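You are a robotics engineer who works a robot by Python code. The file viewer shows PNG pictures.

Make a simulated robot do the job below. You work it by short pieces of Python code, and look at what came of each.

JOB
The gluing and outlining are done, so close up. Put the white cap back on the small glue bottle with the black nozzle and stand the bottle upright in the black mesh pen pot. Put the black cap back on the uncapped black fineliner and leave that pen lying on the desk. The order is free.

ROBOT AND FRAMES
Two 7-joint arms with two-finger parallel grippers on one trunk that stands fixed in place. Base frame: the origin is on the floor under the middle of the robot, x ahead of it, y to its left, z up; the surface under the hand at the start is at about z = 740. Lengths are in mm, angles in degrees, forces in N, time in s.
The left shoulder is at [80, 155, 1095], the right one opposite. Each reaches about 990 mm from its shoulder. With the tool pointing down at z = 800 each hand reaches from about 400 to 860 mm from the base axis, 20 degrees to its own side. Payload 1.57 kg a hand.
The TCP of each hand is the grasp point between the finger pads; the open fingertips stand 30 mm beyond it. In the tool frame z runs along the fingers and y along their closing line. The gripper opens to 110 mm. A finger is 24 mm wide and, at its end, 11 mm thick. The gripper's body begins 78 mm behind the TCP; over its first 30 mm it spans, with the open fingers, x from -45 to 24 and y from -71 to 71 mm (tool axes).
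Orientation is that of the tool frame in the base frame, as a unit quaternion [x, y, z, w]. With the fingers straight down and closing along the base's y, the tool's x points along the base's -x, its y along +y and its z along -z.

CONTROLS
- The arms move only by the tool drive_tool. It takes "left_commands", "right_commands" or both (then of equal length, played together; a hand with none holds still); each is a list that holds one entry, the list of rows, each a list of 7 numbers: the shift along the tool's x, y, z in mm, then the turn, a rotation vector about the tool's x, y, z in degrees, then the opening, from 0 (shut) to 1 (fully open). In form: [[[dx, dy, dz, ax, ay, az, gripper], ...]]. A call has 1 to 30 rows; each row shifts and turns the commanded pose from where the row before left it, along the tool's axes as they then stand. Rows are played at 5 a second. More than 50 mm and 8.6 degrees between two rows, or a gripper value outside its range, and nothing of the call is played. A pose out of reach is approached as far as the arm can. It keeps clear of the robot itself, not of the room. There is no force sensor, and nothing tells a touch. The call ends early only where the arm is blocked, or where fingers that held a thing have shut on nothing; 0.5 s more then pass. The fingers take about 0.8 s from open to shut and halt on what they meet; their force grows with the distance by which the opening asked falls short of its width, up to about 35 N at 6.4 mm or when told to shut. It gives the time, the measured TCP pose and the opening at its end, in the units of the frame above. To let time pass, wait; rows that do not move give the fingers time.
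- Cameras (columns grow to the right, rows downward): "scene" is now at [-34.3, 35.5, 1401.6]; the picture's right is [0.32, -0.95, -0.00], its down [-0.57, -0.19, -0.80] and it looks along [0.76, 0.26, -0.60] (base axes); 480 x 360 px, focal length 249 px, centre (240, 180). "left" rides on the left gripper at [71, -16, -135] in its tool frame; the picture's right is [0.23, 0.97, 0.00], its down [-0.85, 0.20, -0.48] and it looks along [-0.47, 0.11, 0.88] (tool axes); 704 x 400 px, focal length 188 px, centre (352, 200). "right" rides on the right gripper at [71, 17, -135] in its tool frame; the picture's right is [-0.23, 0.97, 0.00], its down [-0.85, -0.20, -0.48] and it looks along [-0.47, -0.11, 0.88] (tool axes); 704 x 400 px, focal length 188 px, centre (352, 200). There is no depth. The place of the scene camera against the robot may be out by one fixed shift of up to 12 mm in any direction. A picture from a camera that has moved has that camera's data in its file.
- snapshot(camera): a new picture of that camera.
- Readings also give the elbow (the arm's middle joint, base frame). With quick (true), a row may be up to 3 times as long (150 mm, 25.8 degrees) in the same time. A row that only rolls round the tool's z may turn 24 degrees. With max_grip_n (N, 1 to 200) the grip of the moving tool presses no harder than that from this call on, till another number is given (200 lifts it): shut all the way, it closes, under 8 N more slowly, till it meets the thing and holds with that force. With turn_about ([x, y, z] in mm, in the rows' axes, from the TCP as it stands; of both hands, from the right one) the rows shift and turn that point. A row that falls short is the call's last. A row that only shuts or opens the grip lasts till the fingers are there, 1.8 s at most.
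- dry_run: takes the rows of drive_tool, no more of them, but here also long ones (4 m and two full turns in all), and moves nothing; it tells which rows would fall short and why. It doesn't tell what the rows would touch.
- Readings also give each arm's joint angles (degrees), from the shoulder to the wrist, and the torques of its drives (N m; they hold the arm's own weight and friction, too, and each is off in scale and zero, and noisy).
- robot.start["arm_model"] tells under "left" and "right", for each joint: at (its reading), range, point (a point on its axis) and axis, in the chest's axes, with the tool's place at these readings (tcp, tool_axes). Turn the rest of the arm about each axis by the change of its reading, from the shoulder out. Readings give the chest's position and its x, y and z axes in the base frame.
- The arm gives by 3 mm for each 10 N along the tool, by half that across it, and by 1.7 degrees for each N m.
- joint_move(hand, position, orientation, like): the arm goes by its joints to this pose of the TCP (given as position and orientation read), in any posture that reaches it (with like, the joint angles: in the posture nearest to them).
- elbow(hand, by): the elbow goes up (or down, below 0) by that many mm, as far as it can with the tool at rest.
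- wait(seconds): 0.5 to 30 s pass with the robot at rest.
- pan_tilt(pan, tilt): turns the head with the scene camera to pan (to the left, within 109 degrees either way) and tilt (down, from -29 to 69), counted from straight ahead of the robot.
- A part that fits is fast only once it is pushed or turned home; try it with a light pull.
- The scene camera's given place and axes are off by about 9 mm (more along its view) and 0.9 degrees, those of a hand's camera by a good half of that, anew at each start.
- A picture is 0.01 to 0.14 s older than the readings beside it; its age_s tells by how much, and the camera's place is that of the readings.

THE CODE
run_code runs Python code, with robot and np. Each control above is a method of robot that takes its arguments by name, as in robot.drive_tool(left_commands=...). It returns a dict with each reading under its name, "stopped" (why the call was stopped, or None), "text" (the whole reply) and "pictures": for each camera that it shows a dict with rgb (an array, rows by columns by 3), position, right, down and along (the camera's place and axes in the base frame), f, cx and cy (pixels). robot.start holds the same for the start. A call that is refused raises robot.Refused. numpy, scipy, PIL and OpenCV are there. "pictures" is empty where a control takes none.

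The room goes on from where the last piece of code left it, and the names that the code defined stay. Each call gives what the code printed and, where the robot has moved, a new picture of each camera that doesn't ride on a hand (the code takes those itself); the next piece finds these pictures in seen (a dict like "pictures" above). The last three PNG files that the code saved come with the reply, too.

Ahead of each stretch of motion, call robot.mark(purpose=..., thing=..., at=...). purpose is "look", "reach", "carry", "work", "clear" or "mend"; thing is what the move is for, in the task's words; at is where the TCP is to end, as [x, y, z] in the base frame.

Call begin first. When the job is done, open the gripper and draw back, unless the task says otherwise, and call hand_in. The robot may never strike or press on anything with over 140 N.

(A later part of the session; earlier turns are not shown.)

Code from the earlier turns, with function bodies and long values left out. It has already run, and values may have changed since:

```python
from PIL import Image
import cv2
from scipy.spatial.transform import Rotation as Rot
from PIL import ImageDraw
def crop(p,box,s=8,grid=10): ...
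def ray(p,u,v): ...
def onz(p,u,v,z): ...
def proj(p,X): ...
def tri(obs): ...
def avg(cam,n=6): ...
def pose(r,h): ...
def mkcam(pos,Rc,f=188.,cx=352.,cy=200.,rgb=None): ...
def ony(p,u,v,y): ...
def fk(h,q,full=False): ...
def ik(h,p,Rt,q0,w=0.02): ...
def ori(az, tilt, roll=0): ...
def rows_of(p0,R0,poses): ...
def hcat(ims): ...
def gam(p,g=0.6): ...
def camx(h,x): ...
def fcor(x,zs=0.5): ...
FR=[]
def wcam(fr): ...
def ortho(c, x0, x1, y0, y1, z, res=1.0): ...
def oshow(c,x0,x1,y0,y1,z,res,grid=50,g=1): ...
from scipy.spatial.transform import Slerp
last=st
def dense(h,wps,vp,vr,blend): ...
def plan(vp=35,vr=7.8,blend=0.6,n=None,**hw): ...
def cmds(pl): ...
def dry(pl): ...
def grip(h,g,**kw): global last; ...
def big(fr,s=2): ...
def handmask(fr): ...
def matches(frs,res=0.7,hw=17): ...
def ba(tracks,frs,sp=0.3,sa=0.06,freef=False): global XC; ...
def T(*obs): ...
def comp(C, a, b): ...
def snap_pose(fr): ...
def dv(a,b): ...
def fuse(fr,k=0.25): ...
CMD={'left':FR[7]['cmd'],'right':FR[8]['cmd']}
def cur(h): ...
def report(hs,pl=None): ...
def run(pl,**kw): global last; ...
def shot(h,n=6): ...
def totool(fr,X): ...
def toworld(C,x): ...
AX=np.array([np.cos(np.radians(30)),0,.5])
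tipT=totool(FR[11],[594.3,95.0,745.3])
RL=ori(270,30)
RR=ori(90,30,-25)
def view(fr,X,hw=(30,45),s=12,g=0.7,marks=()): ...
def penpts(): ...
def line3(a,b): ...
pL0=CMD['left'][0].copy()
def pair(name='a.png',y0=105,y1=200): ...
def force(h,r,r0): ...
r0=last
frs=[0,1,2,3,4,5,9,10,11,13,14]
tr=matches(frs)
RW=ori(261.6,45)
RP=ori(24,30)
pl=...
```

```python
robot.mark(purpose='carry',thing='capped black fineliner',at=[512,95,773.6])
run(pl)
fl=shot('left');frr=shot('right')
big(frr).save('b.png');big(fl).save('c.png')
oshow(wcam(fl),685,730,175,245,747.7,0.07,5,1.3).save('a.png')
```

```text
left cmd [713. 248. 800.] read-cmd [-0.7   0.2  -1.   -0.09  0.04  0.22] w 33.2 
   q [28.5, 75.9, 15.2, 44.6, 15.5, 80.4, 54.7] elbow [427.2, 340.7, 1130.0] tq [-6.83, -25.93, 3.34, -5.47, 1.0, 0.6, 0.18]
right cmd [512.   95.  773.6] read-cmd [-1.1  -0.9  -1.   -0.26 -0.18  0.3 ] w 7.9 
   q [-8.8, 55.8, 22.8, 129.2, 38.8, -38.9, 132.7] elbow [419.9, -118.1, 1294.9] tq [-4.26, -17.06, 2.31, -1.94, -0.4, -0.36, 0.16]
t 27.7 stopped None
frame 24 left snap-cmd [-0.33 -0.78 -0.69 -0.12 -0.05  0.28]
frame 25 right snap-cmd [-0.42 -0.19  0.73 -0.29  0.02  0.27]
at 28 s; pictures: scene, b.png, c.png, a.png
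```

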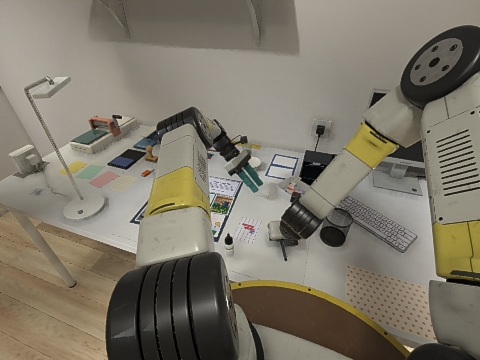

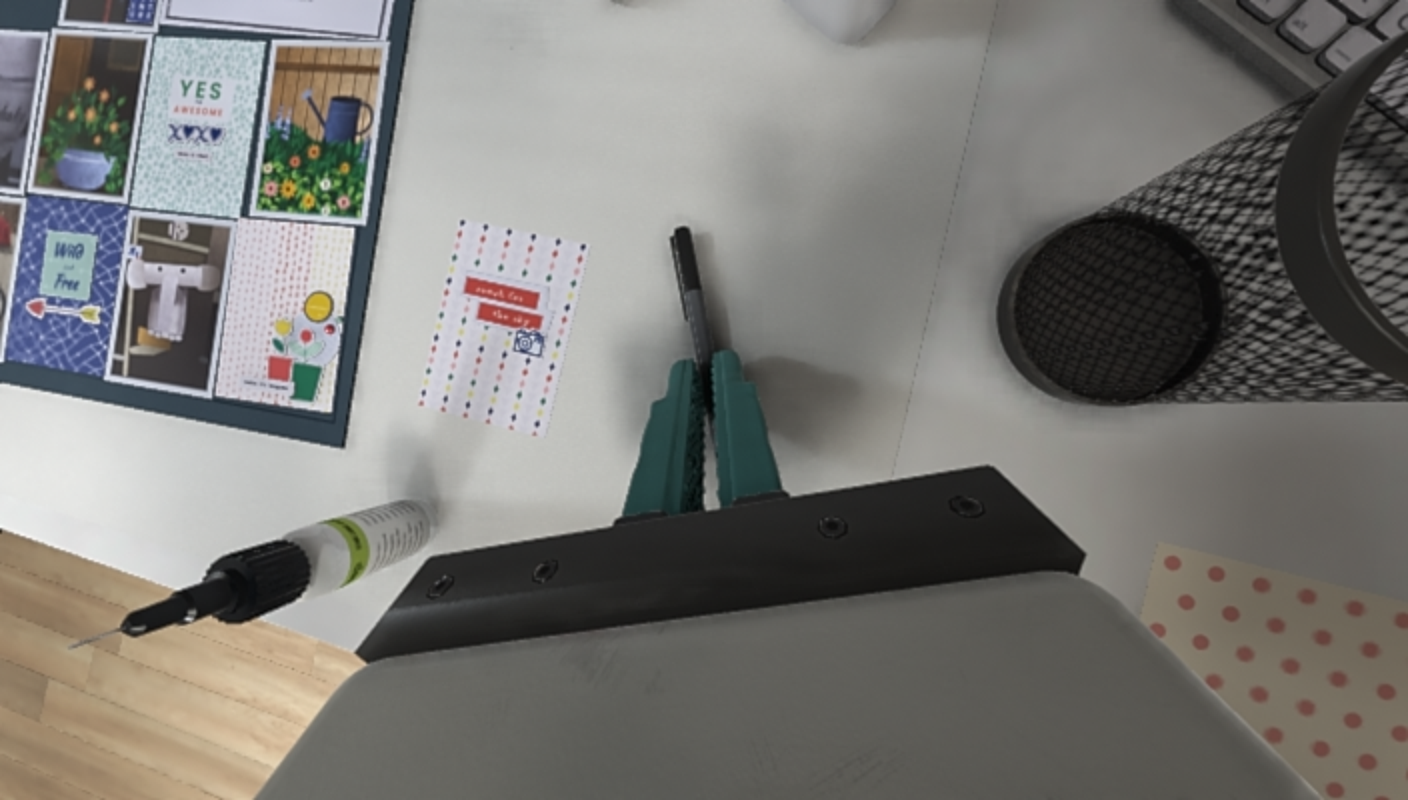

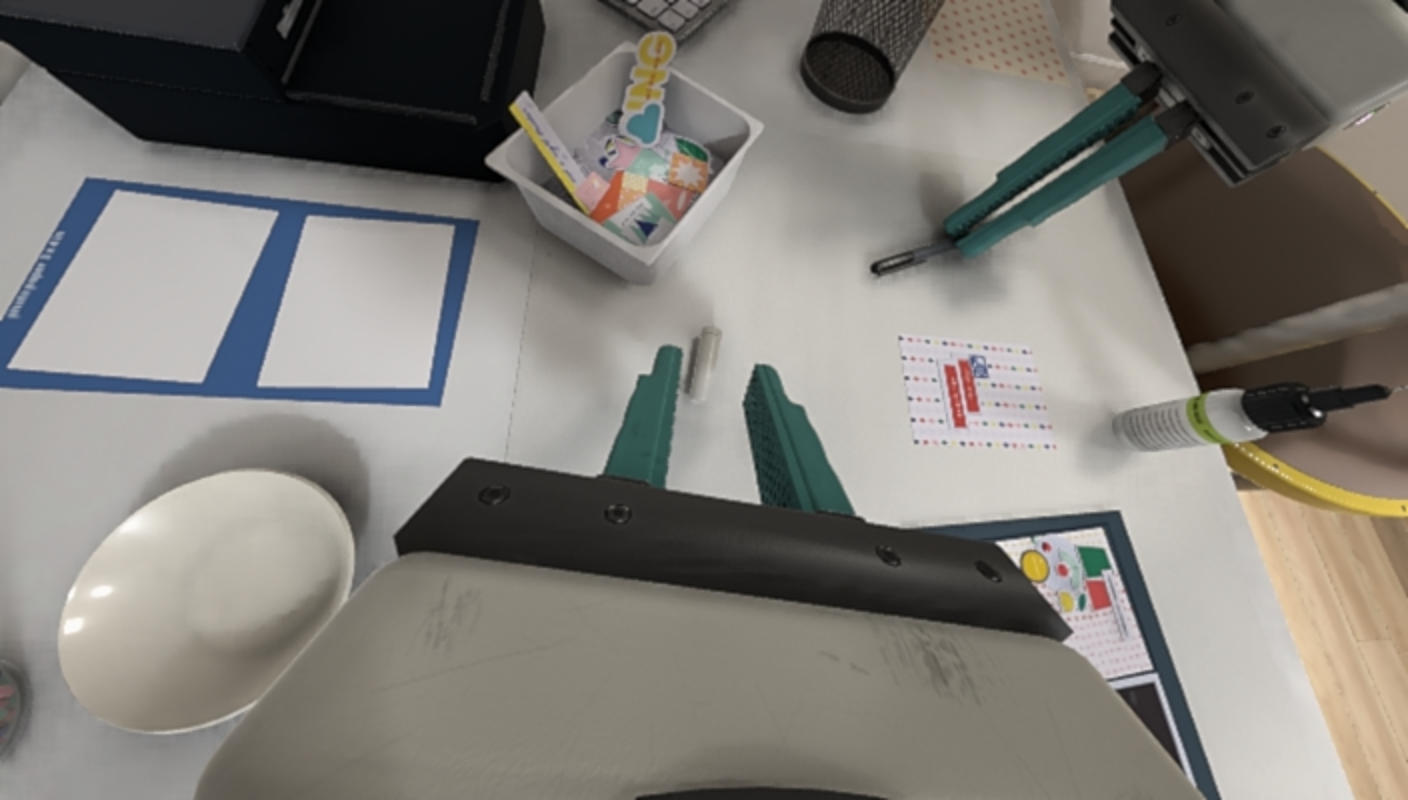

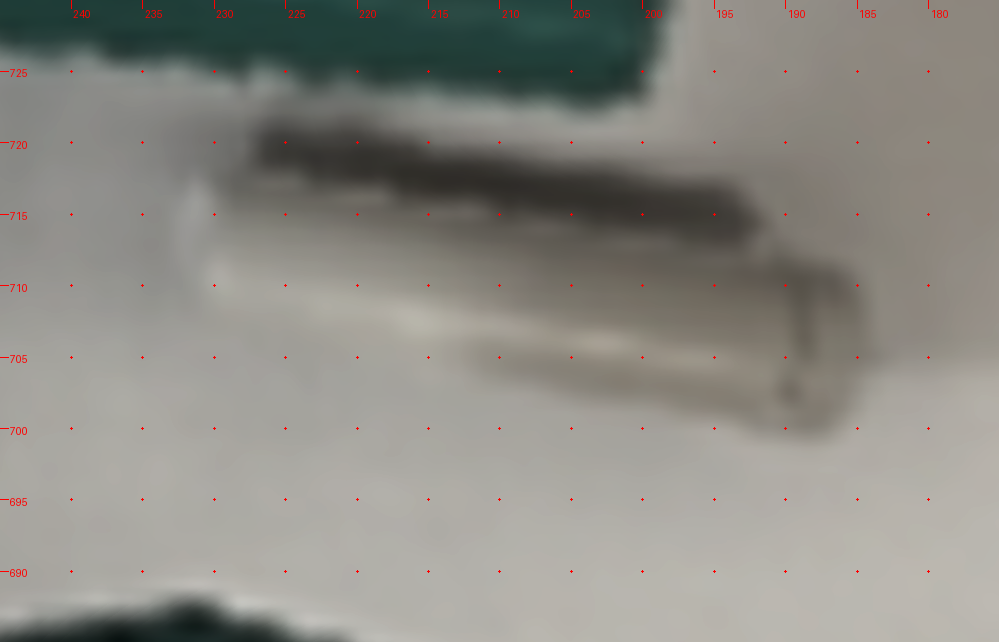

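```python
robot.mark(purpose='reach',thing='white cap',at=[711,230,772.7])
run(plan(vp=16,left=[([711,230.2,772.7],RW,0.24)],right=[(CMD['right'][0],RP,0.26)]))
f1=shot('left')
grip('left',0,max_grip_n=30)
f2=shot('left')
hcat([crop(f,(325,150,395,220),10,5) for f in (f1,f2)]).save('a.png')
crop(FR[25],(25,235,230,335),7).save('b.png')
crop(FR[24],(550,175,704,240),9).save('c.png')
```

```text
left cmd [711.  230.2 772.7] read-cmd [ 0.2   0.3  -0.9  -0.2   0.09  0.11] w 26.1 
   q [27.7, 78.0, 15.1, 45.5, 15.7, 77.5, 54.2] elbow [429.2, 331.2, 1110.5] tq [-5.77, -26.76, 3.34, -5.12, 0.83, 0.49, 0.15]
right cmd [512.   95.  773.6] read-cmd [-0.9  -1.2   0.5  -0.09  0.23  0.25] w 28.7 
   q [-8.4, 55.8, 22.8, 129.1, 38.7, -38.4, 132.6] elbow [418.8, -120.3, 1294.1] tq [-4.02, -15.16, 2.04, -1.68, -0.57, -0.27, 0.13]
t 29.4 stopped None
frame 26 left snap-cmd [-0.87 -0.84 -0.41 -0.24  0.17  0.18]
left cmd [711.  230.2 772.7] read-cmd [ 1.    1.6   0.9  -0.08  0.19  0.16] w 10.3 
   q [27.6, 77.9, 15.1, 45.6, 15.7, 77.5, 54.3] elbow [431.8, 334.4, 1113.2] tq [-6.11, -26.88, 3.27, -5.08, 0.98, 0.25, 0.07]
t 30.6 stopped None
frame 27 left snap-cmd [-0.02 -0.41  0.05  0.06  0.13  0.27]
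at 31 s; pictures: scene, a.png, b.png, c.png
```

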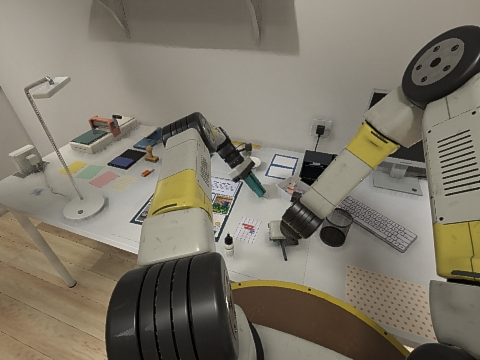

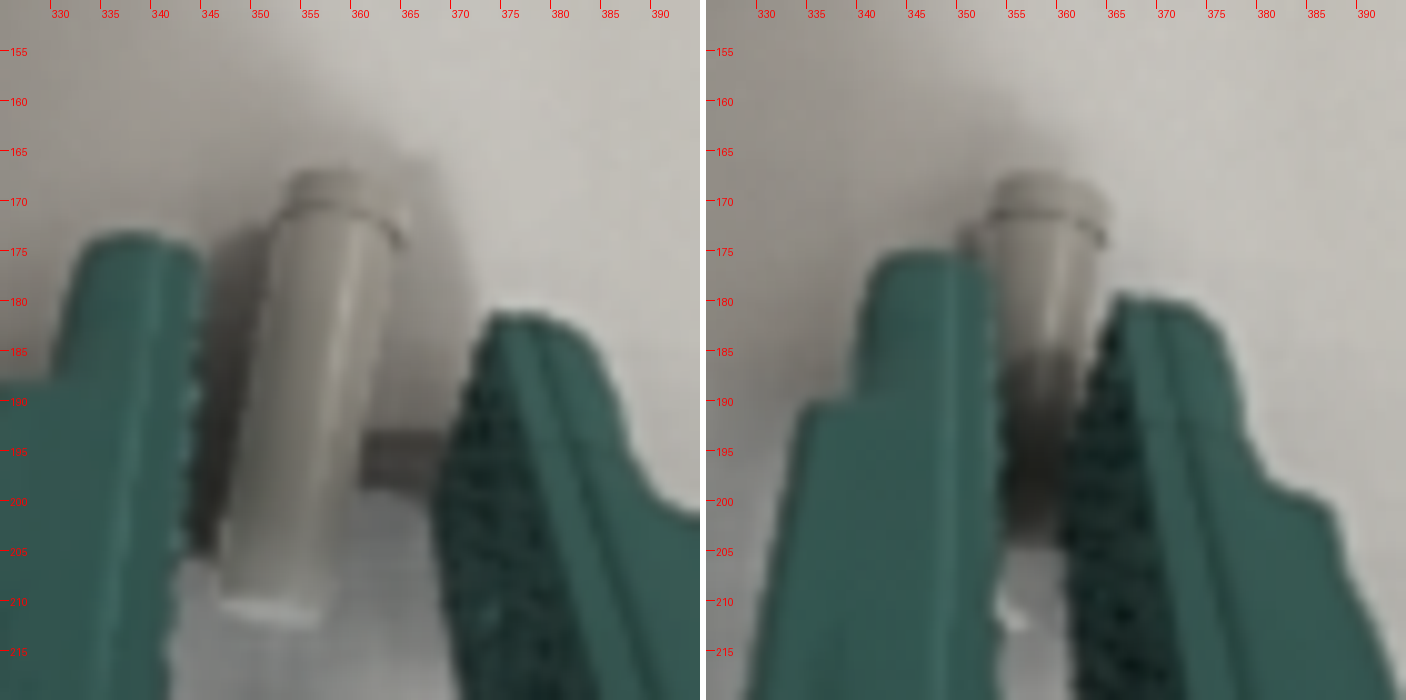

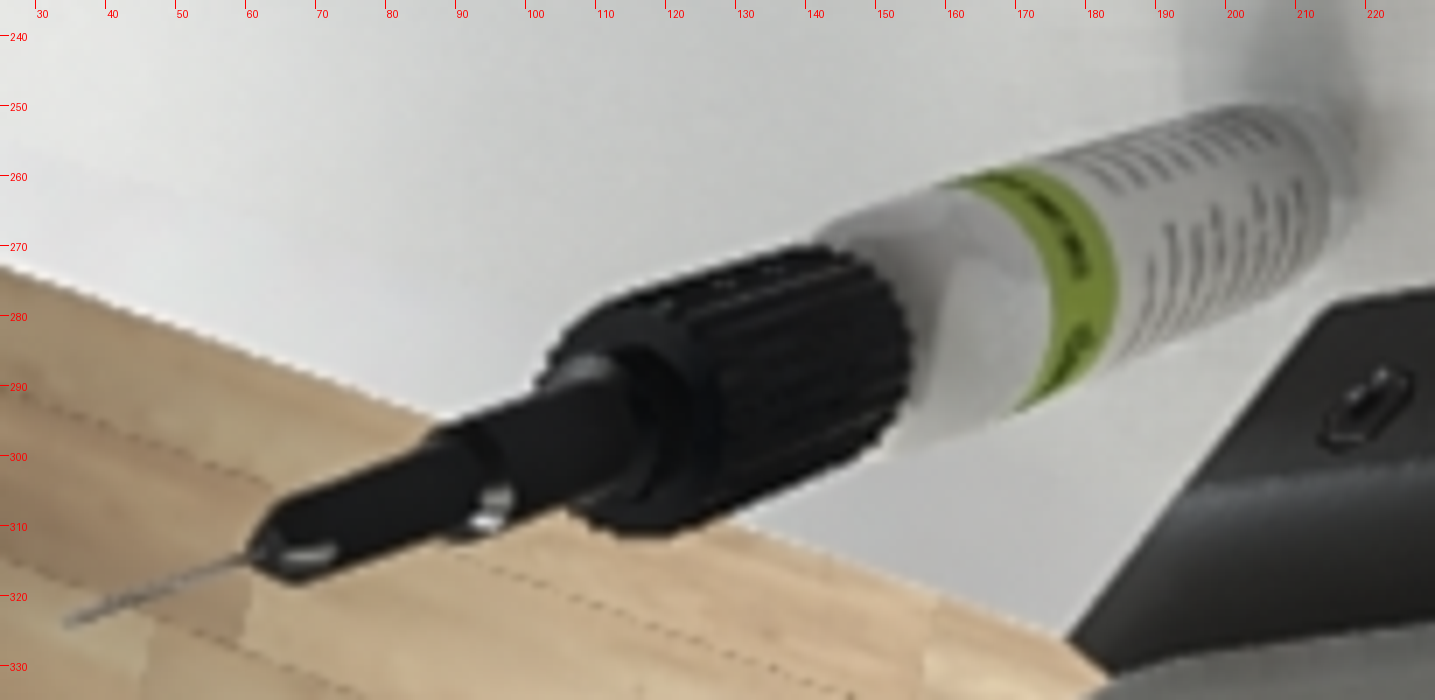

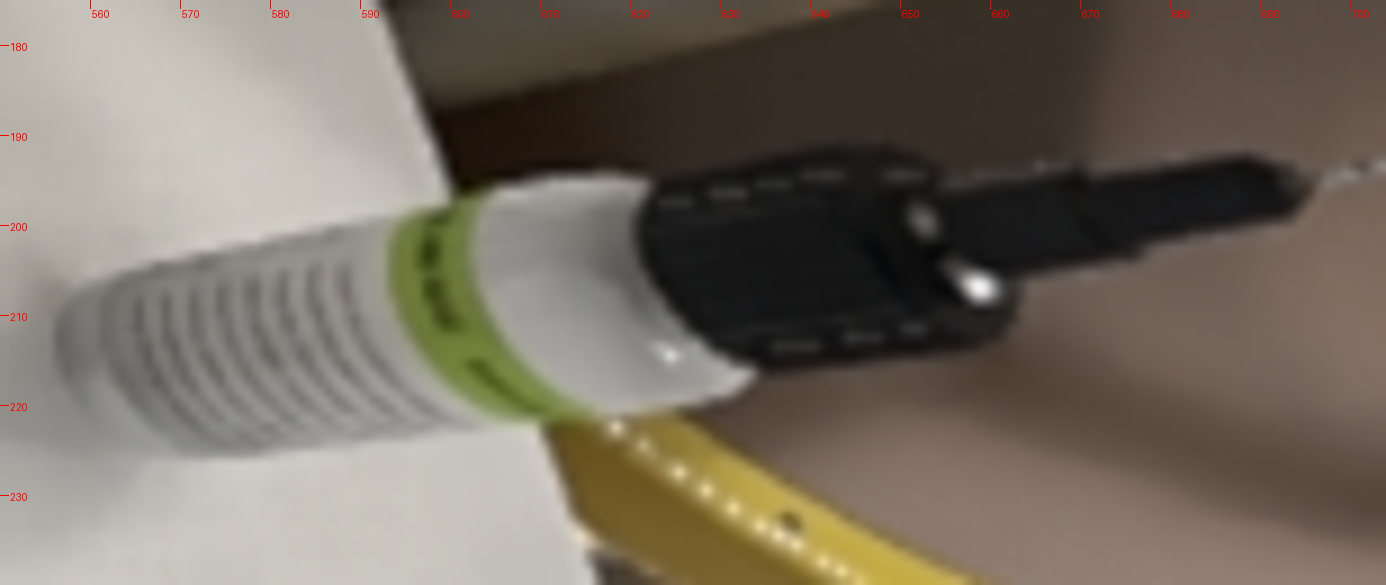

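```python
frs=[0,1,2,3,4,5,9,10,11,13,14,24,25,26]
FR[24]['ex']=[(470,0,704,130)];FR[26]['ex']=[(470,0,704,140)]
tr=matches(frs);x=ba(tr,frs,sp=0.5,sa=0.12)
print('needle tip',T((14,66.5,38),(25,34,324.2)))
print('needle base',T((14,79.5,48.6),(25,61.5,314.2),(24,694.5,195.3)))
print('cap mouth',onz(wcam(FR[27]),359.3,170.3,748),'closed',onz(wcam(FR[26]),351.8,211.5,747.5))
def circ(c,r,n=40): return [np.array(c)+r*np.array([np.cos(a),np.sin(a),0]) for a in np.linspace(0,2*np.pi,n)]
def over(fr,box,s,curves,g=0.6):
    im=crop(gam(fr,g),box,s);d=ImageDraw.Draw(im);c=wcam(fr)
    for cv in curves: d.line([tuple((proj(c,m)-box[:2])*s) for m in cv],fill='cyan')
    return im
B=np.array([412.3,237.5])
mod=lambda B:[circ([*B,z],r) for z,r in[(846,0.5),(833,2.8),(822,4.5),(813,6.5),(810,11),(792,11.5),(742,12.5)]]
over(FR[25],(25,235,230,335),7,mod(B)).save('a.png');over(FR[14],(60,30,190,135),9,mod(B)).save('b.png');over(FR[24],(550,175,704,240),9,mod(B)).save('c.png')
```

```text
n 78 383 [47 31 24 14 33 22  4 44 37  6 27 23 48 23] rms 0.08201216507579207 med 0.035769038907616846 cost 83.13072314694575
L [ 2.25 -4.57  0.6   0.07  0.39  0.82] [0.37 0.23 0.67 0.06 0.06 0.07]
R [ 2.84 -0.69  4.72  0.36  0.18 -0.31] [0.35 0.25 0.64 0.06 0.06 0.07]
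pad [11.23 28.95  0.63] [0.16 0.56 0.23] z [741.54 744.   739.41 740.46] [0.61 0.63 0.77 0.73] df [0. 0.] [0.01 0.01]
[[ 0.13  0.34 -0.67  0.03  0.06 -0.12]
 [-0.08 -0.53 -0.5  -0.05 -0.06  0.02]
 [ 0.23  0.19  0.07  0.02  0.03 -0.08]
 [ 0.06 -0.12 -0.18 -0.08  0.01 -0.06]
 [ 0.48  0.19  0.15  0.01  0.07 -0.06]
 [ 0.59  0.48  0.38  0.06 -0.09 -0.16]
 [-0.05  0.4   0.16  0.08  0.03  0.14]
 [ 0.28 -0.07 -0.05  0.13 -0.14  0.09]
 [-0.35 -0.3   0.18 -0.03  0.06  0.09]
 [-0.05 -0.23  0.33 -0.    0.03  0.16]
 [-0.17 -0.24  0.11  0.04 -0.01 -0.09]
 [-0.59  0.2   0.16  0.02  0.03  0.  ]
 [-0.36 -0.31 -0.07 -0.09 -0.08  0.06]
 [-0.12 -0.   -0.08 -0.07  0.06  0.06]]
needle tip (array([414.69, 235.92, 845.42]), array([ 0.6, -0. , -0.1,  0.6]))
needle base (array([414.42, 236.36, 836.15]), array([1.2, 0.2, 1. , 0.3, 1.3, 0.1]))
cap mouth [704.96 188.76 748.  ] closed [712.16 231.75 747.5 ]
at 31 s; pictures: a.png, b.png, c.png
```

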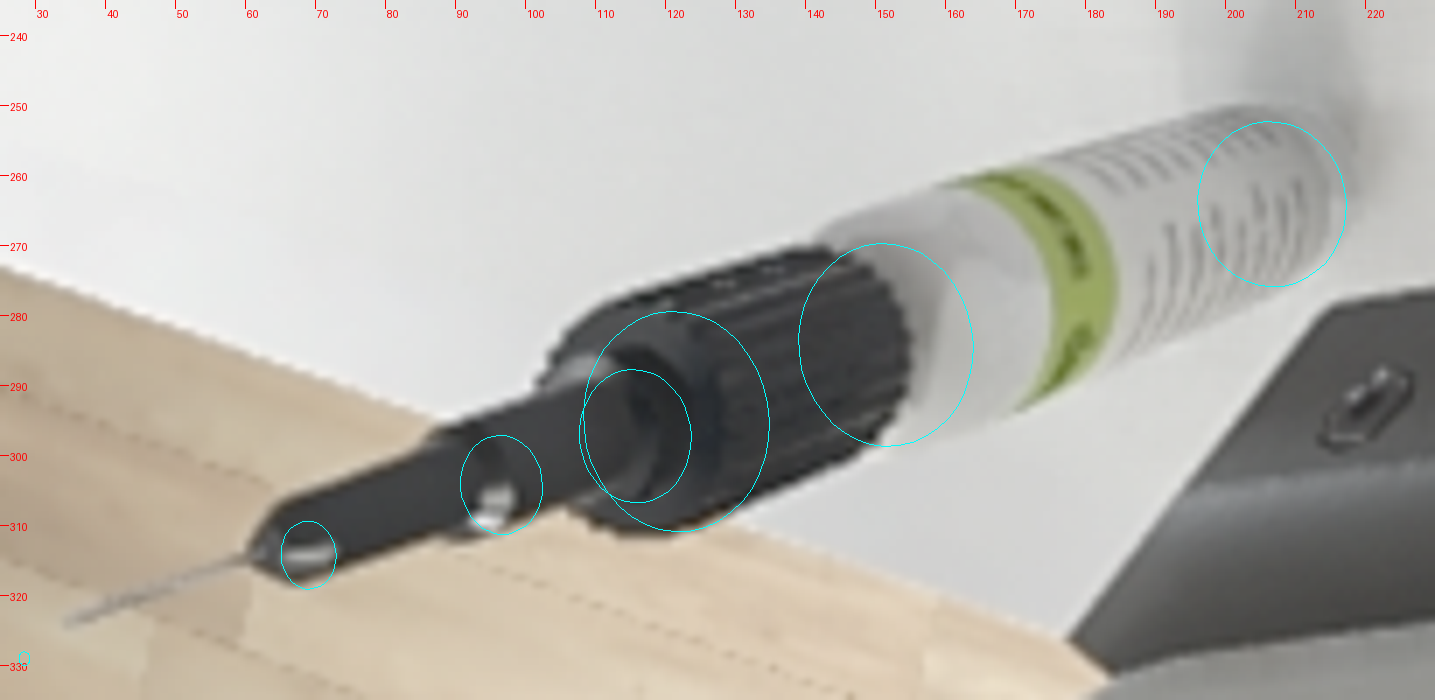

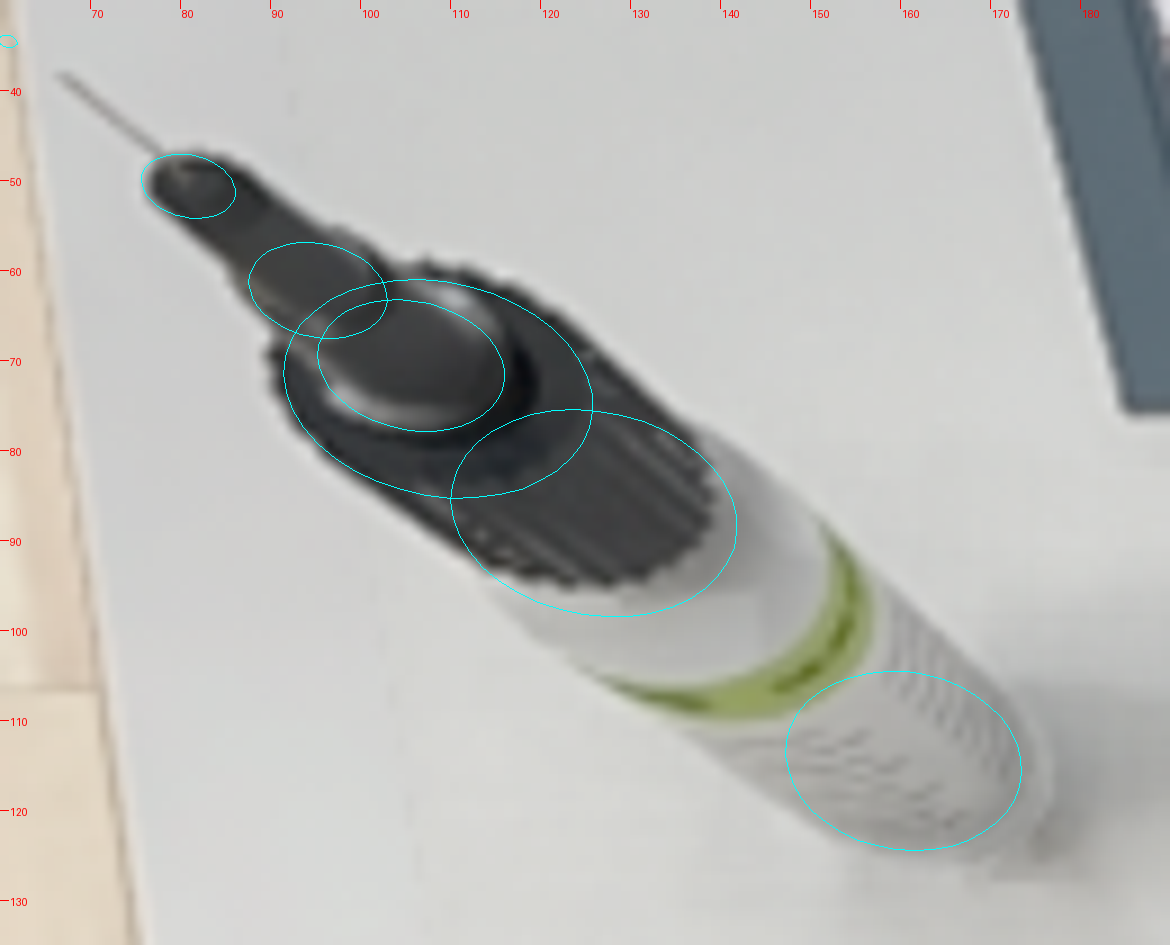

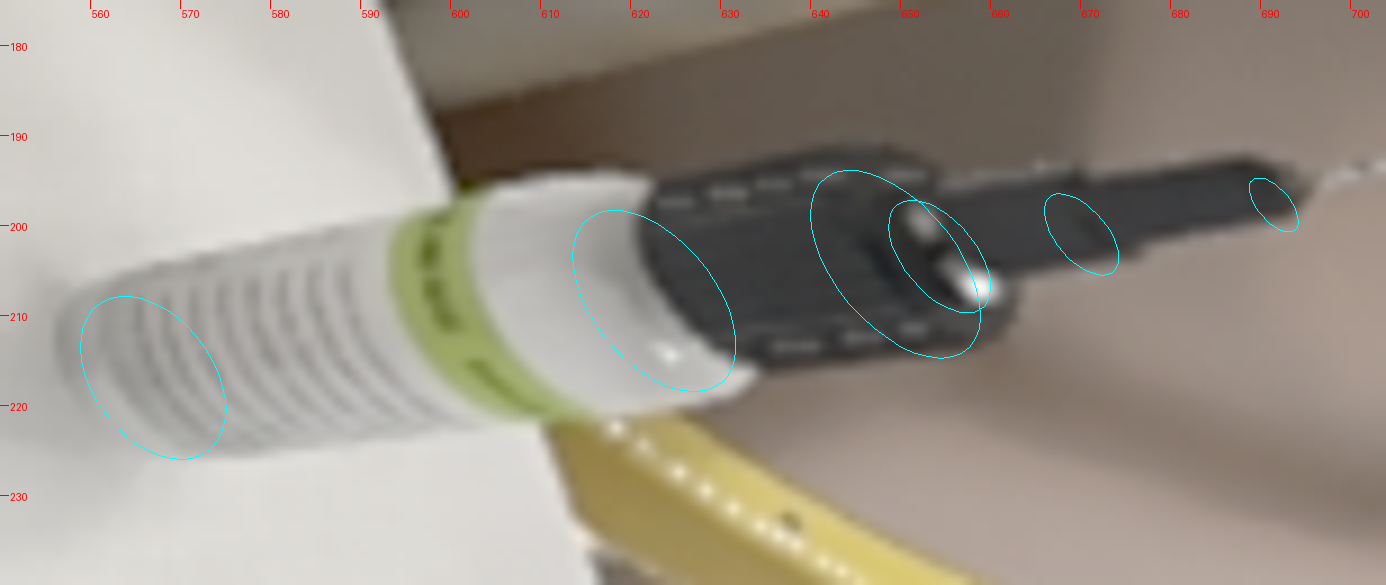

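```python
B=np.array([414.2,236.2])
wmT=totool(FR[27],[705,188.3,747.9]);print(wmT);wmT[1]=0
WA=np.array([np.cos(np.radians(44.2)),0,np.sin(np.radians(44.2))])
RB=ori(25,-45.8);print(RB.apply(WA))
pB=np.array([*B,856])-RB.apply(wmT);print(pB)
Rm=Slerp([0,1],Rot.concatenate([RW,RB]))
pl=plan(left=[(CMD['left'][0]+[-4,2,35],Rm(0.02),0),([530,245,915],Rm(0.62),0),(pB,RB,0)],
        right=[(CMD['right'][0]+[-10,-4.5,25],RP,0.26),([480,65,840],ori(32,30),0.26)])
dry(pl)
q=np.array(last['left_joint angles'])
for a,b in zip(pl['left'],pl['right']):
    q,e=ik('left',a[0],a[1],q)
    print('mouth',toworld(a,wmT).round(),'cam',toworld(a,[90,-18,-135]).round(),'wrist',toworld(a,[0,0,-243]).round(),q.round())
```

```text
[12.42 -0.06 47.67]
[ 0.  0. -1.]
[437.33 246.98 898.14]
21 rows: every row is in reach
mouth [704. 189. 756.] cam [733. 259. 940.] wrist [735. 400. 953.] [27. 78. 15. 45. 16. 78. 55.]
mouth [699. 190. 775.] cam [732. 257. 960.] wrist [729. 398. 977.] [27. 73. 14. 50. 16. 76. 58.]
mouth [687. 193. 789.] cam [728. 253. 975.] wrist [ 716.  392. 1000.] [27. 68. 12. 58. 16. 73. 64.]
mouth [672. 195. 797.] cam [723. 248. 982.] wrist [ 702.  384. 1017.] [26. 64. 10. 65. 17. 70. 70.]
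mouth [657. 198. 805.] cam [719. 245. 988.] wrist [ 689.  376. 1033.] [24. 60.  7. 70. 17. 68. 76.]
mouth [641. 201. 813.] cam [714. 243. 993.] wrist [ 677.  368. 1048.] [23. 56.  4. 75. 17. 66. 83.]
mouth [625. 204. 820.] cam [709. 242. 997.] wrist [ 666.  360. 1063.] [20. 53.  1. 79. 17. 65. 90.]
mouth [609. 208. 828.] cam [ 704.  242. 1000.] wrist [ 657.  352. 1076.] [18. 51. -1. 82. 17. 65. 97.]
mouth [593. 211. 836.] cam [ 698.  244. 1002.] wrist [ 648.  345. 1089.] [ 16.  48.  -4.  85.  16.  66. 104.]
mouth [576. 214. 844.] cam [ 692.  248. 1003.] wrist [ 641.  338. 1100.] [ 13.  46.  -7.  87.  15.  67. 111.]
mouth [559. 218. 853.] cam [ 684.  252. 1004.] wrist [ 634.  332. 1110.] [ 11.  45. -10.  89.  15.  68. 119.]
mouth [541. 221. 861.] cam [ 675.  258. 1004.] wrist [ 628.  327. 1118.] [  8.  43. -13.  91.  14.  70. 126.]
mouth [524. 224. 868.] cam [ 666.  265. 1001.] wrist [ 622.  323. 1123.] [  6.  42. -15.  93.  13.  71. 132.]
mouth [508. 227. 868.] cam [657. 273. 992.] wrist [ 619.  319. 1120.] [  4.  43. -18.  94.  13.  73. 139.]
mouth [493. 229. 865.] cam [647. 281. 980.] wrist [ 616.  316. 1114.] [  3.  43. -20.  95.  13.  74. 145.]
mouth [477. 231. 863.] cam [635. 290. 968.] wrist [ 613.  315. 1106.] [  1.  44. -22.  95.  13.  76. 151.]
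mouth [461. 233. 861.] cam [622. 300. 957.] wrist [ 609.  314. 1098.] [  0.  45. -24.  96.  13.  77. 157.]
mouth [446. 234. 859.] cam [608. 310. 947.] wrist [ 605.  315. 1088.] [ -1.  46. -26.  97.  13.  79. 163.]
mouth [430. 235. 857.] cam [592. 320. 937.] wrist [ 601.  317. 1078.] [ -2.  47. -28.  98.  14.  80. 168.]
mouth [418. 236. 856.] cam [579. 328. 930.] wrist [ 597.  320. 1070.] [ -3.  48. -30.  98.  15.  81. 172.]
mouth [414. 236. 856.] cam [574. 331. 928.] wrist [ 595.  321. 1068.] [ -4.  49. -32.  99.  16.  82. 172.]
at 31 s; pictures: scene
```

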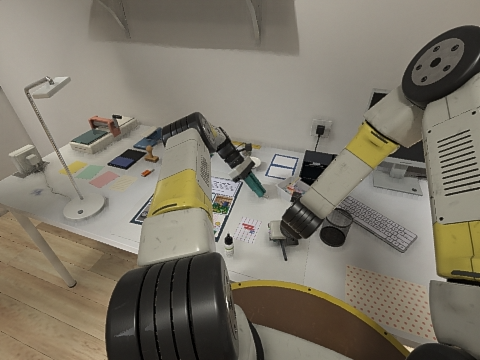

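```python
RB=ori(72,-45.8);pB=np.array([*B,855])-RB.apply(wmT);print(pB)
pl=plan(vr=8.3,left=[(CMD['left'][0]+[-8,2,40],ori(255,42),0),([570,255,900],ori(167,0),0),(pB,RB,0)],
        right=[(CMD['right'][0]+[-5,-2.2,28],RP,0.26),([520,68,845],ori(48,30),0.26)])
dry(pl)
q=np.array(last['left_joint angles'])
for a,b in zip(pl['left'],pl['right']):
    q,e=ik('left',a[0],a[1],q)
    print('mouth',toworld(a,wmT).round(),'cam',toworld(a,[90,-18,-135]).round(),'wrist',toworld(a,[0,0,-243]).round(),q.round(),'rcam',toworld(b,[75,17,-135]).round())
c=wcam(dict(h='right',p=b[0],R=b[1],rgb=None));print([proj(c,[*B,z]) for z in (742,815,845,880)])
```

```text
[422.08 260.47 897.14]
28 rows: every row is in reach
mouth [702. 189. 755.] cam [732. 257. 940.] wrist [738. 398. 954.] [27. 78. 15. 44. 15. 79. 54.] rcam [516.  78. 929.]
mouth [694. 192. 775.] cam [726. 252. 962.] wrist [742. 391. 981.] [26. 75. 14. 46. 13. 81. 52.] rcam [516.  78. 933.]
mouth [681. 196. 789.] cam [711. 245. 980.] wrist [ 742.  381. 1005.] [25. 72. 14. 49. 10. 81. 48.] rcam [515.  78. 937.]
mouth [667. 201. 795.] cam [692. 240. 989.] wrist [ 738.  370. 1021.] [25. 69. 14. 53.  7. 79. 42.] rcam [515.  77. 942.]
mouth [654. 206. 800.] cam [671. 236. 996.] wrist [ 731.  358. 1036.] [24. 66. 14. 58.  3. 77. 37.] rcam [514.  76. 946.]
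mouth [641. 211. 805.] cam [ 650.  232. 1003.] wrist [ 721.  346. 1050.] [24. 62. 14. 63. -0. 74. 32.] rcam [514.  76. 950.]
mouth [629. 217. 811.] cam [ 629.  231. 1009.] wrist [ 710.  333. 1065.] [24. 59. 15. 69. -3. 71. 27.] rcam [514.  75. 953.]
mouth [617. 223. 816.] cam [ 607.  230. 1015.] wrist [ 696.  320. 1078.] [24. 56. 15. 74. -7. 67. 22.] rcam [514.  74. 957.]
mouth [606. 229. 821.] cam [ 585.  231. 1019.] wrist [ 680.  307. 1091.] [ 23.  52.  15.  79. -10.  64.  18.] rcam [515.  73. 960.]
mouth [595. 235. 827.] cam [ 563.  233. 1023.] wrist [ 663.  295. 1104.] [ 23.  49.  16.  85. -14.  60.  14.] rcam [515.  72. 962.]
mouth [585. 241. 833.] cam [ 541.  237. 1027.] wrist [ 643.  283. 1115.] [ 23.  45.  16.  90. -17.  56.  10.] rcam [516.  71. 965.]
mouth [576. 246. 839.] cam [ 520.  242. 1030.] wrist [ 621.  273. 1125.] [ 24.  42.  17.  96. -21.  51.   7.] rcam [517.  70. 967.]
mouth [567. 252. 845.] cam [ 500.  249. 1032.] wrist [ 598.  264. 1134.] [ 24.  38.  17. 101. -25.  47.   3.] rcam [518.  69. 969.]
mouth [559. 256. 850.] cam [ 481.  259. 1034.] wrist [ 574.  260. 1141.] [ 25.  35.  18. 106. -28.  43.  -1.] rcam [519.  68. 972.]
mouth [550. 257. 852.] cam [ 466.  275. 1031.] wrist [ 554.  269. 1142.] [ 29.  33.  21. 110. -28.  39.  -9.] rcam [520.  67. 974.]
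mouth [540. 256. 851.] cam [ 453.  295. 1026.] wrist [ 536.  285. 1141.] [ 35.  33.  26. 113. -26.  37. -18.] rcam [521.  66. 976.]
mouth [530. 254. 851.] cam [ 443.  314. 1020.] wrist [ 521.  301. 1138.] [ 42.  33.  31. 115. -25.  36. -29.] rcam [522.  65. 978.]
mouth [520. 252. 850.] cam [ 436.  333. 1012.] wrist [ 508.  318. 1134.] [ 49.  34.  37. 116. -23.  36. -39.] rcam [523.  64. 980.]
mouth [509. 250. 850.] cam [ 431.  350. 1004.] wrist [ 497.  335. 1129.] [ 56.  36.  42. 117. -22.  37. -49.] rcam [523.  63. 982.]
mouth [498. 248. 850.] cam [428. 366. 995.] wrist [ 488.  351. 1123.] [ 62.  38.  47. 117. -21.  38. -58.] rcam [524.  62. 984.]
mouth [487. 246. 851.] cam [428. 381. 985.] wrist [ 481.  366. 1116.] [ 66.  41.  51. 117. -21.  41. -67.] rcam [525.  61. 987.]
mouth [476. 244. 851.] cam [429. 393. 975.] wrist [ 476.  380. 1108.] [ 70.  44.  55. 117. -21.  45. -75.] rcam [526.  60. 989.]
mouth [464. 243. 852.] cam [432. 403. 965.] wrist [ 473.  393. 1100.] [ 73.  47.  57. 116. -22.  49. -83.] rcam [527.  59. 991.]
mouth [452. 241. 852.] cam [436. 411. 955.] wrist [ 472.  404. 1092.] [ 76.  50.  59. 115. -22.  53. -90.] rcam [528.  58. 993.]
mouth [440. 239. 853.] cam [442. 416. 945.] wrist [ 472.  414. 1084.] [ 77.  53.  61. 114. -23.  57. -97.] rcam [529.  57. 995.]
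mouth [427. 237. 854.] cam [448. 418. 936.] wrist [ 474.  421. 1075.] [  78.   56.   63.  113.  -24.   62. -103.] rcam [530.  56. 997.]
mouth [417. 236. 855.] cam [453. 418. 929.] wrist [ 475.  425. 1069.] [  79.   58.   63.  112.  -24.   65. -108.] rcam [531.  55. 999.]
mouth [414. 236. 855.] cam [454. 418. 927.] wrist [ 476.  426. 1067.] [  79.   59.   64.  112.  -25.   66. -109.] rcam [531.  55. 999.]
[array([228.05, 191.99]), array([176.29, 188.02]), array([142.57, 185.43]), array([ 85.09, 181.02])]
at 31 s; pictures: scene
```

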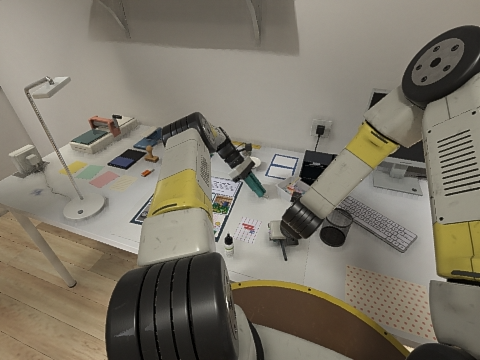

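```python
pB=np.array([*B,853])-RB.apply(wmT)
pl=plan(vr=8.3,left=[(CMD['left'][0]+[-8,2,40],ori(255,42),0),([570,255,925],ori(167,0),0),(pB,RB,0)],
        right=[(CMD['right'][0]+[-5,-2.2,28],RP,0.26),([520,68,845],ori(48,30),0.26)])
robot.mark(purpose='carry',thing='white cap',at=[float(v) for v in pB])
run(pl)
fl=shot('left');frr=shot('right')
def vert(fr,C,z0,z1,hw=20,res=0.1,g=0.8,grid=5):
    # picture on the upright plane through C that faces the camera
    c=wcam(fr) if 'h' in fr else fr;n=np.r_[C[:2]-c['position'][:2],0];n/=np.linalg.norm(n);r=np.cross(n,[0,0,1])
    zs=z1-(np.arange(int((z1-z0)/res))+.5)*res;ss=-hw+(np.arange(int(2*hw/res))+.5)*res
    Z,S_=np.meshgrid(zs,ss,indexing='ij');D=np.r_[C[:2],0]+S_[...,None]*r+Z[...,None]*[0,0,1]-c['position']
    a=D@c['along'];u=c['cx']+c['f']*(D@c['right'])/a-.5;v=c['cy']+c['f']*(D@c['down'])/a-.5
    im=Image.fromarray(gam(cv2.remap(c['rgb'],u.astype(np.float32),v.astype(np.float32),cv2.INTER_CUBIC),g));d=ImageDraw.Draw(im)
    for z in range(int(z0//grid+1)*grid,int(z1),grid):
        Y=(z1-z)/res;d.text((2,Y-5),str(z),fill='red')
        for s_ in range(-2*grid,2*grid+1,grid):X=(s_+hw)/res;d.ellipse([X-1,Y-1,X+1,Y+1],fill='red' if s_ else 'yellow')
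    print('right dir',r,'cam',c['position']);return im
hcat([vert(f,B,795,900,25) for f in (fl,frr)]).save('a.png');big(fl).save('b.png');big(frr).save('c.png')
```

```text
left cmd [422.08 260.47 895.14] read-cmd [-0.88 -0.17 -0.94 -0.19  0.14  0.29] w 10.2 
   q [78.3, 56.4, 61.5, 112.3, -22.0, 65.1, -111.6] elbow [179.1, 506.6, 1244.2] tq [-4.23, -18.17, 7.72, -1.16, 0.91, 0.23, 0.23]
right cmd [520.  68. 845.] read-cmd [-0.4  -0.7   0.1  -0.04 -0.13  0.26] w 28.8 
   q [0.8, 42.3, 22.9, 130.9, 26.3, -15.3, 116.6] elbow [371.0, -190.7, 1362.1] tq [-4.1, -15.74, 2.33, -2.51, -0.37, -0.18, 0.16]
t 36.6 stopped None
frame 28 left snap-cmd [ 0.17 -0.55 -1.16 -0.19  0.22  0.29]
frame 29 right snap-cmd [-0.74 -0.19 -0.31 -0.11  0.02  0.33]
right dir [-0.98  0.19  0.  ] cam [447.72 407.96 937.18]
right dir [ 0.84  0.54 -0.  ] cam [529.75  55.7  995.56]
at 37 s; pictures: scene, a.png, b.png, c.png
```

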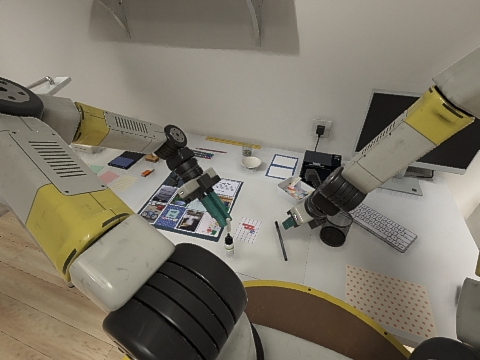

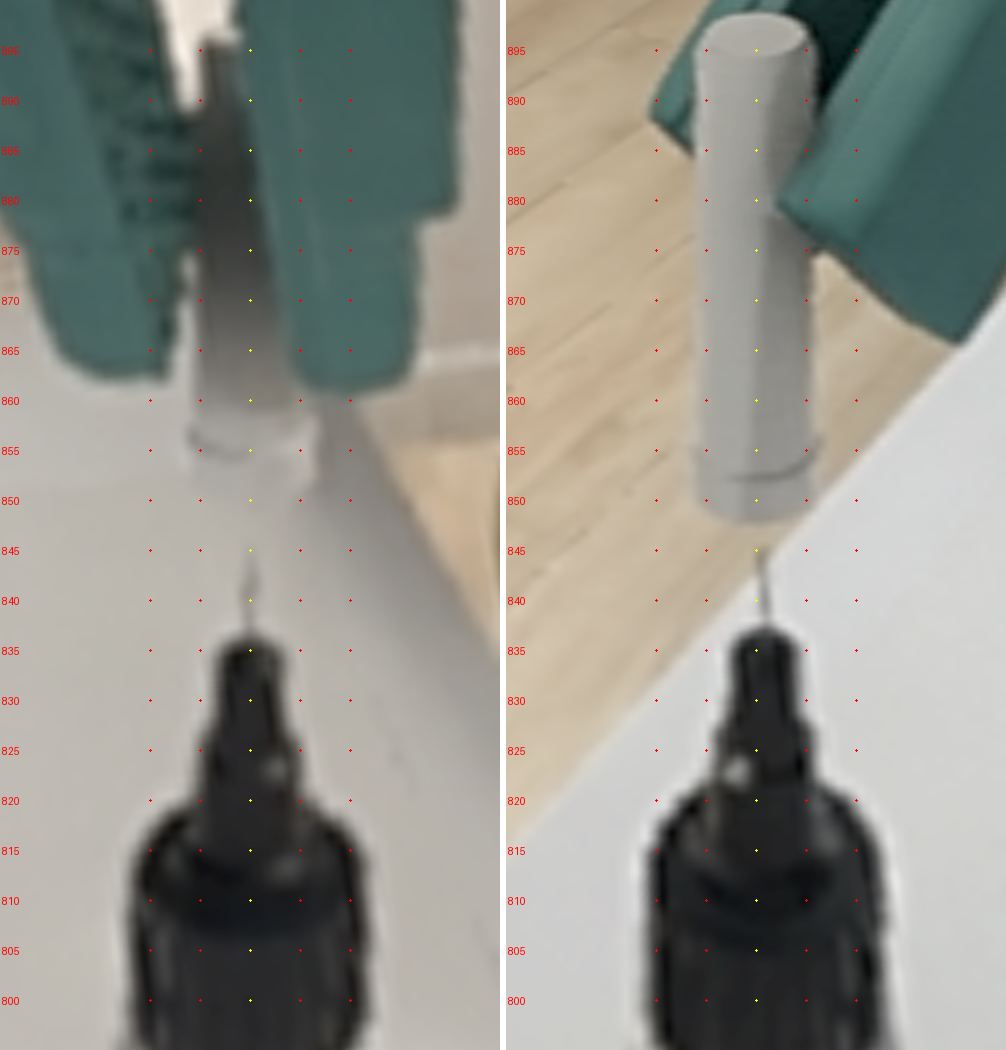

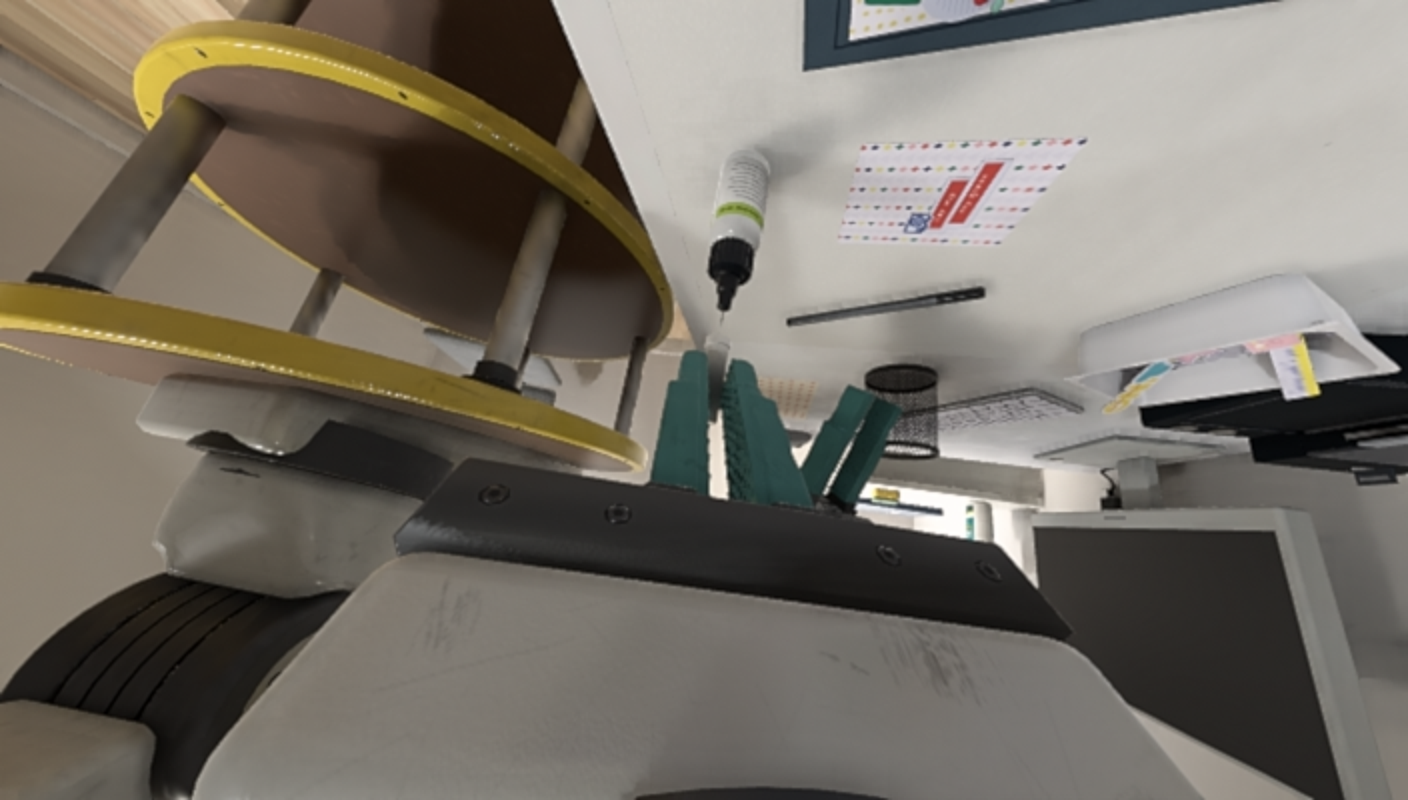

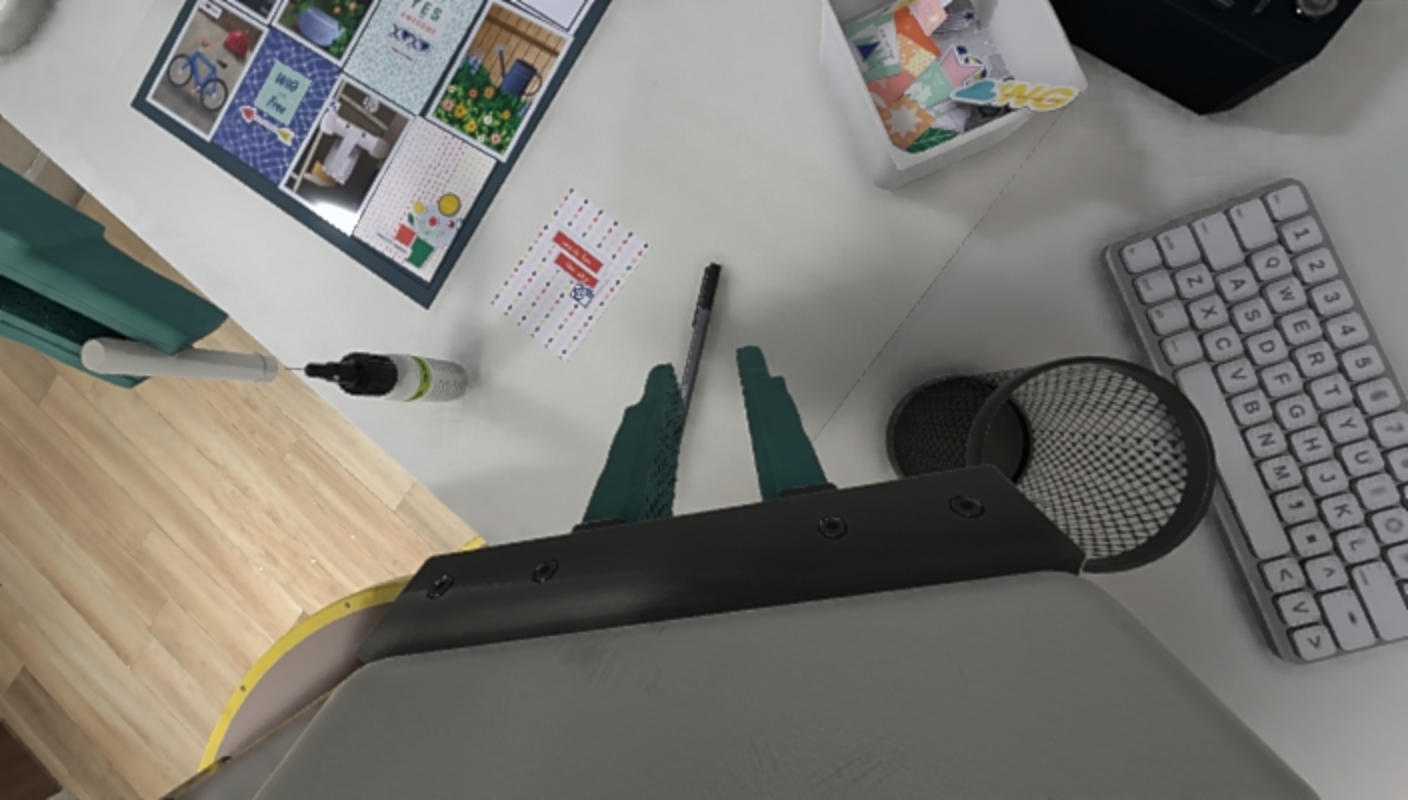

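```python
pB1=pB+[0.5,0.8,0]
robot.mark(purpose='work',thing='white cap',at=[float(v) for v in pB1+[0,0,-42]])
run(plan(vp=7,left=[(pB1+[0,0,-6],RB,0),(pB1+[0,0,-32,],RB,0)]));r0=last
fl=shot('left');frr=shot('right')
hcat([vert(f,B,780,875,25) for f in (fl,frr)]).save('a.png')
```

```text
left cmd [422.58 261.27 863.14] read-cmd [ 0.62 -1.27  0.46 -0.1   0.21  0.25] w 10.2 
   q [77.0, 59.4, 58.4, 111.7, -24.5, 62.8, -112.2] elbow [190.3, 510.1, 1224.1] tq [-4.07, -18.52, 8.38, -0.91, 1.0, 0.38, 0.15]
t 38.6 stopped None
frame 30 left snap-cmd [ 0.4  -1.33 -1.68 -0.23  0.32  0.37]
frame 31 right snap-cmd [-0.65 -0.38 -0.41 -0.11  0.03  0.29]
right dir [-0.98  0.19  0.  ] cam [448.44 408.52 905.29]
right dir [ 0.84  0.54 -0.  ] cam [529.77  55.67 995.55]
at 39 s; pictures: scene, a.png
```

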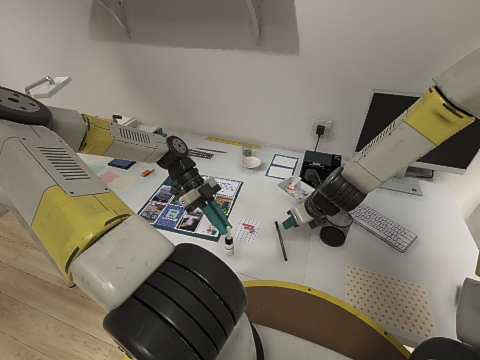

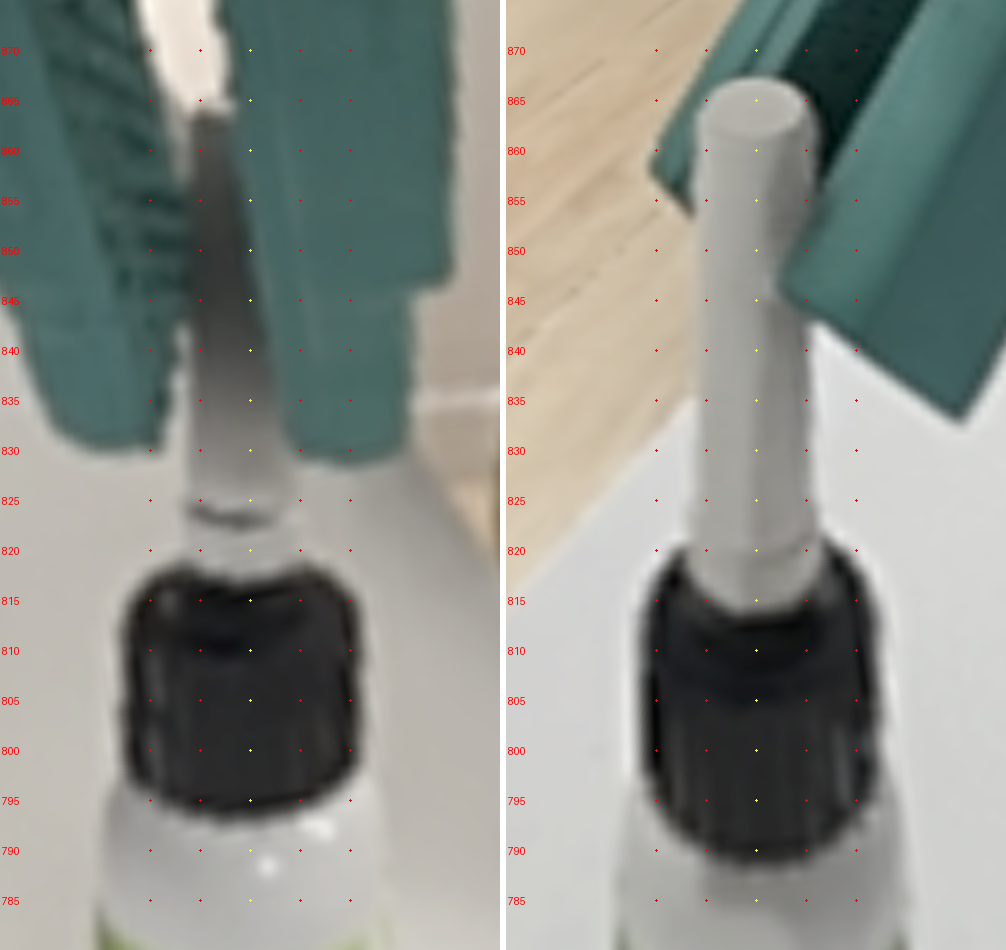

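```python
mouthT=wmT
run(plan(vp=2.5,left=[(pB1+[0,0,-41,],RB,0)]));print(force('left',last,r0))
fl=shot('left');frr=shot('right')
hcat([vert(f,B,780,875,25) for f in (fl,frr)]).save('a.png')
hcat([crop(gam(FR[i]),(335,125,390,215),10,5) for i in (30,32)]).save('b.png')
```

```text
left cmd [422.58 261.27 854.14] read-cmd [-0.38 -1.37  5.86 -0.82  0.58  0.24] w 10.2 
   q [76.7, 60.3, 58.0, 110.9, -24.4, 63.3, -112.6] elbow [192.7, 512.4, 1218.0] tq [-3.0, -14.98, 3.65, -0.92, -1.51, -0.87, 0.14]
t 40.2 stopped None
[ -0.34  -1.52 -16.96]
frame 32 left snap-cmd [-0.83 -0.42  4.19 -0.77  0.54  0.18]
frame 33 right snap-cmd [-0.73 -0.46 -0.41 -0.1   0.02  0.28]
right dir [-0.98  0.19  0.  ] cam [448.28 408.72 897.26]
right dir [ 0.84  0.54 -0.  ] cam [529.74  55.65 995.55]
at 40 s; pictures: scene, a.png, b.png
```

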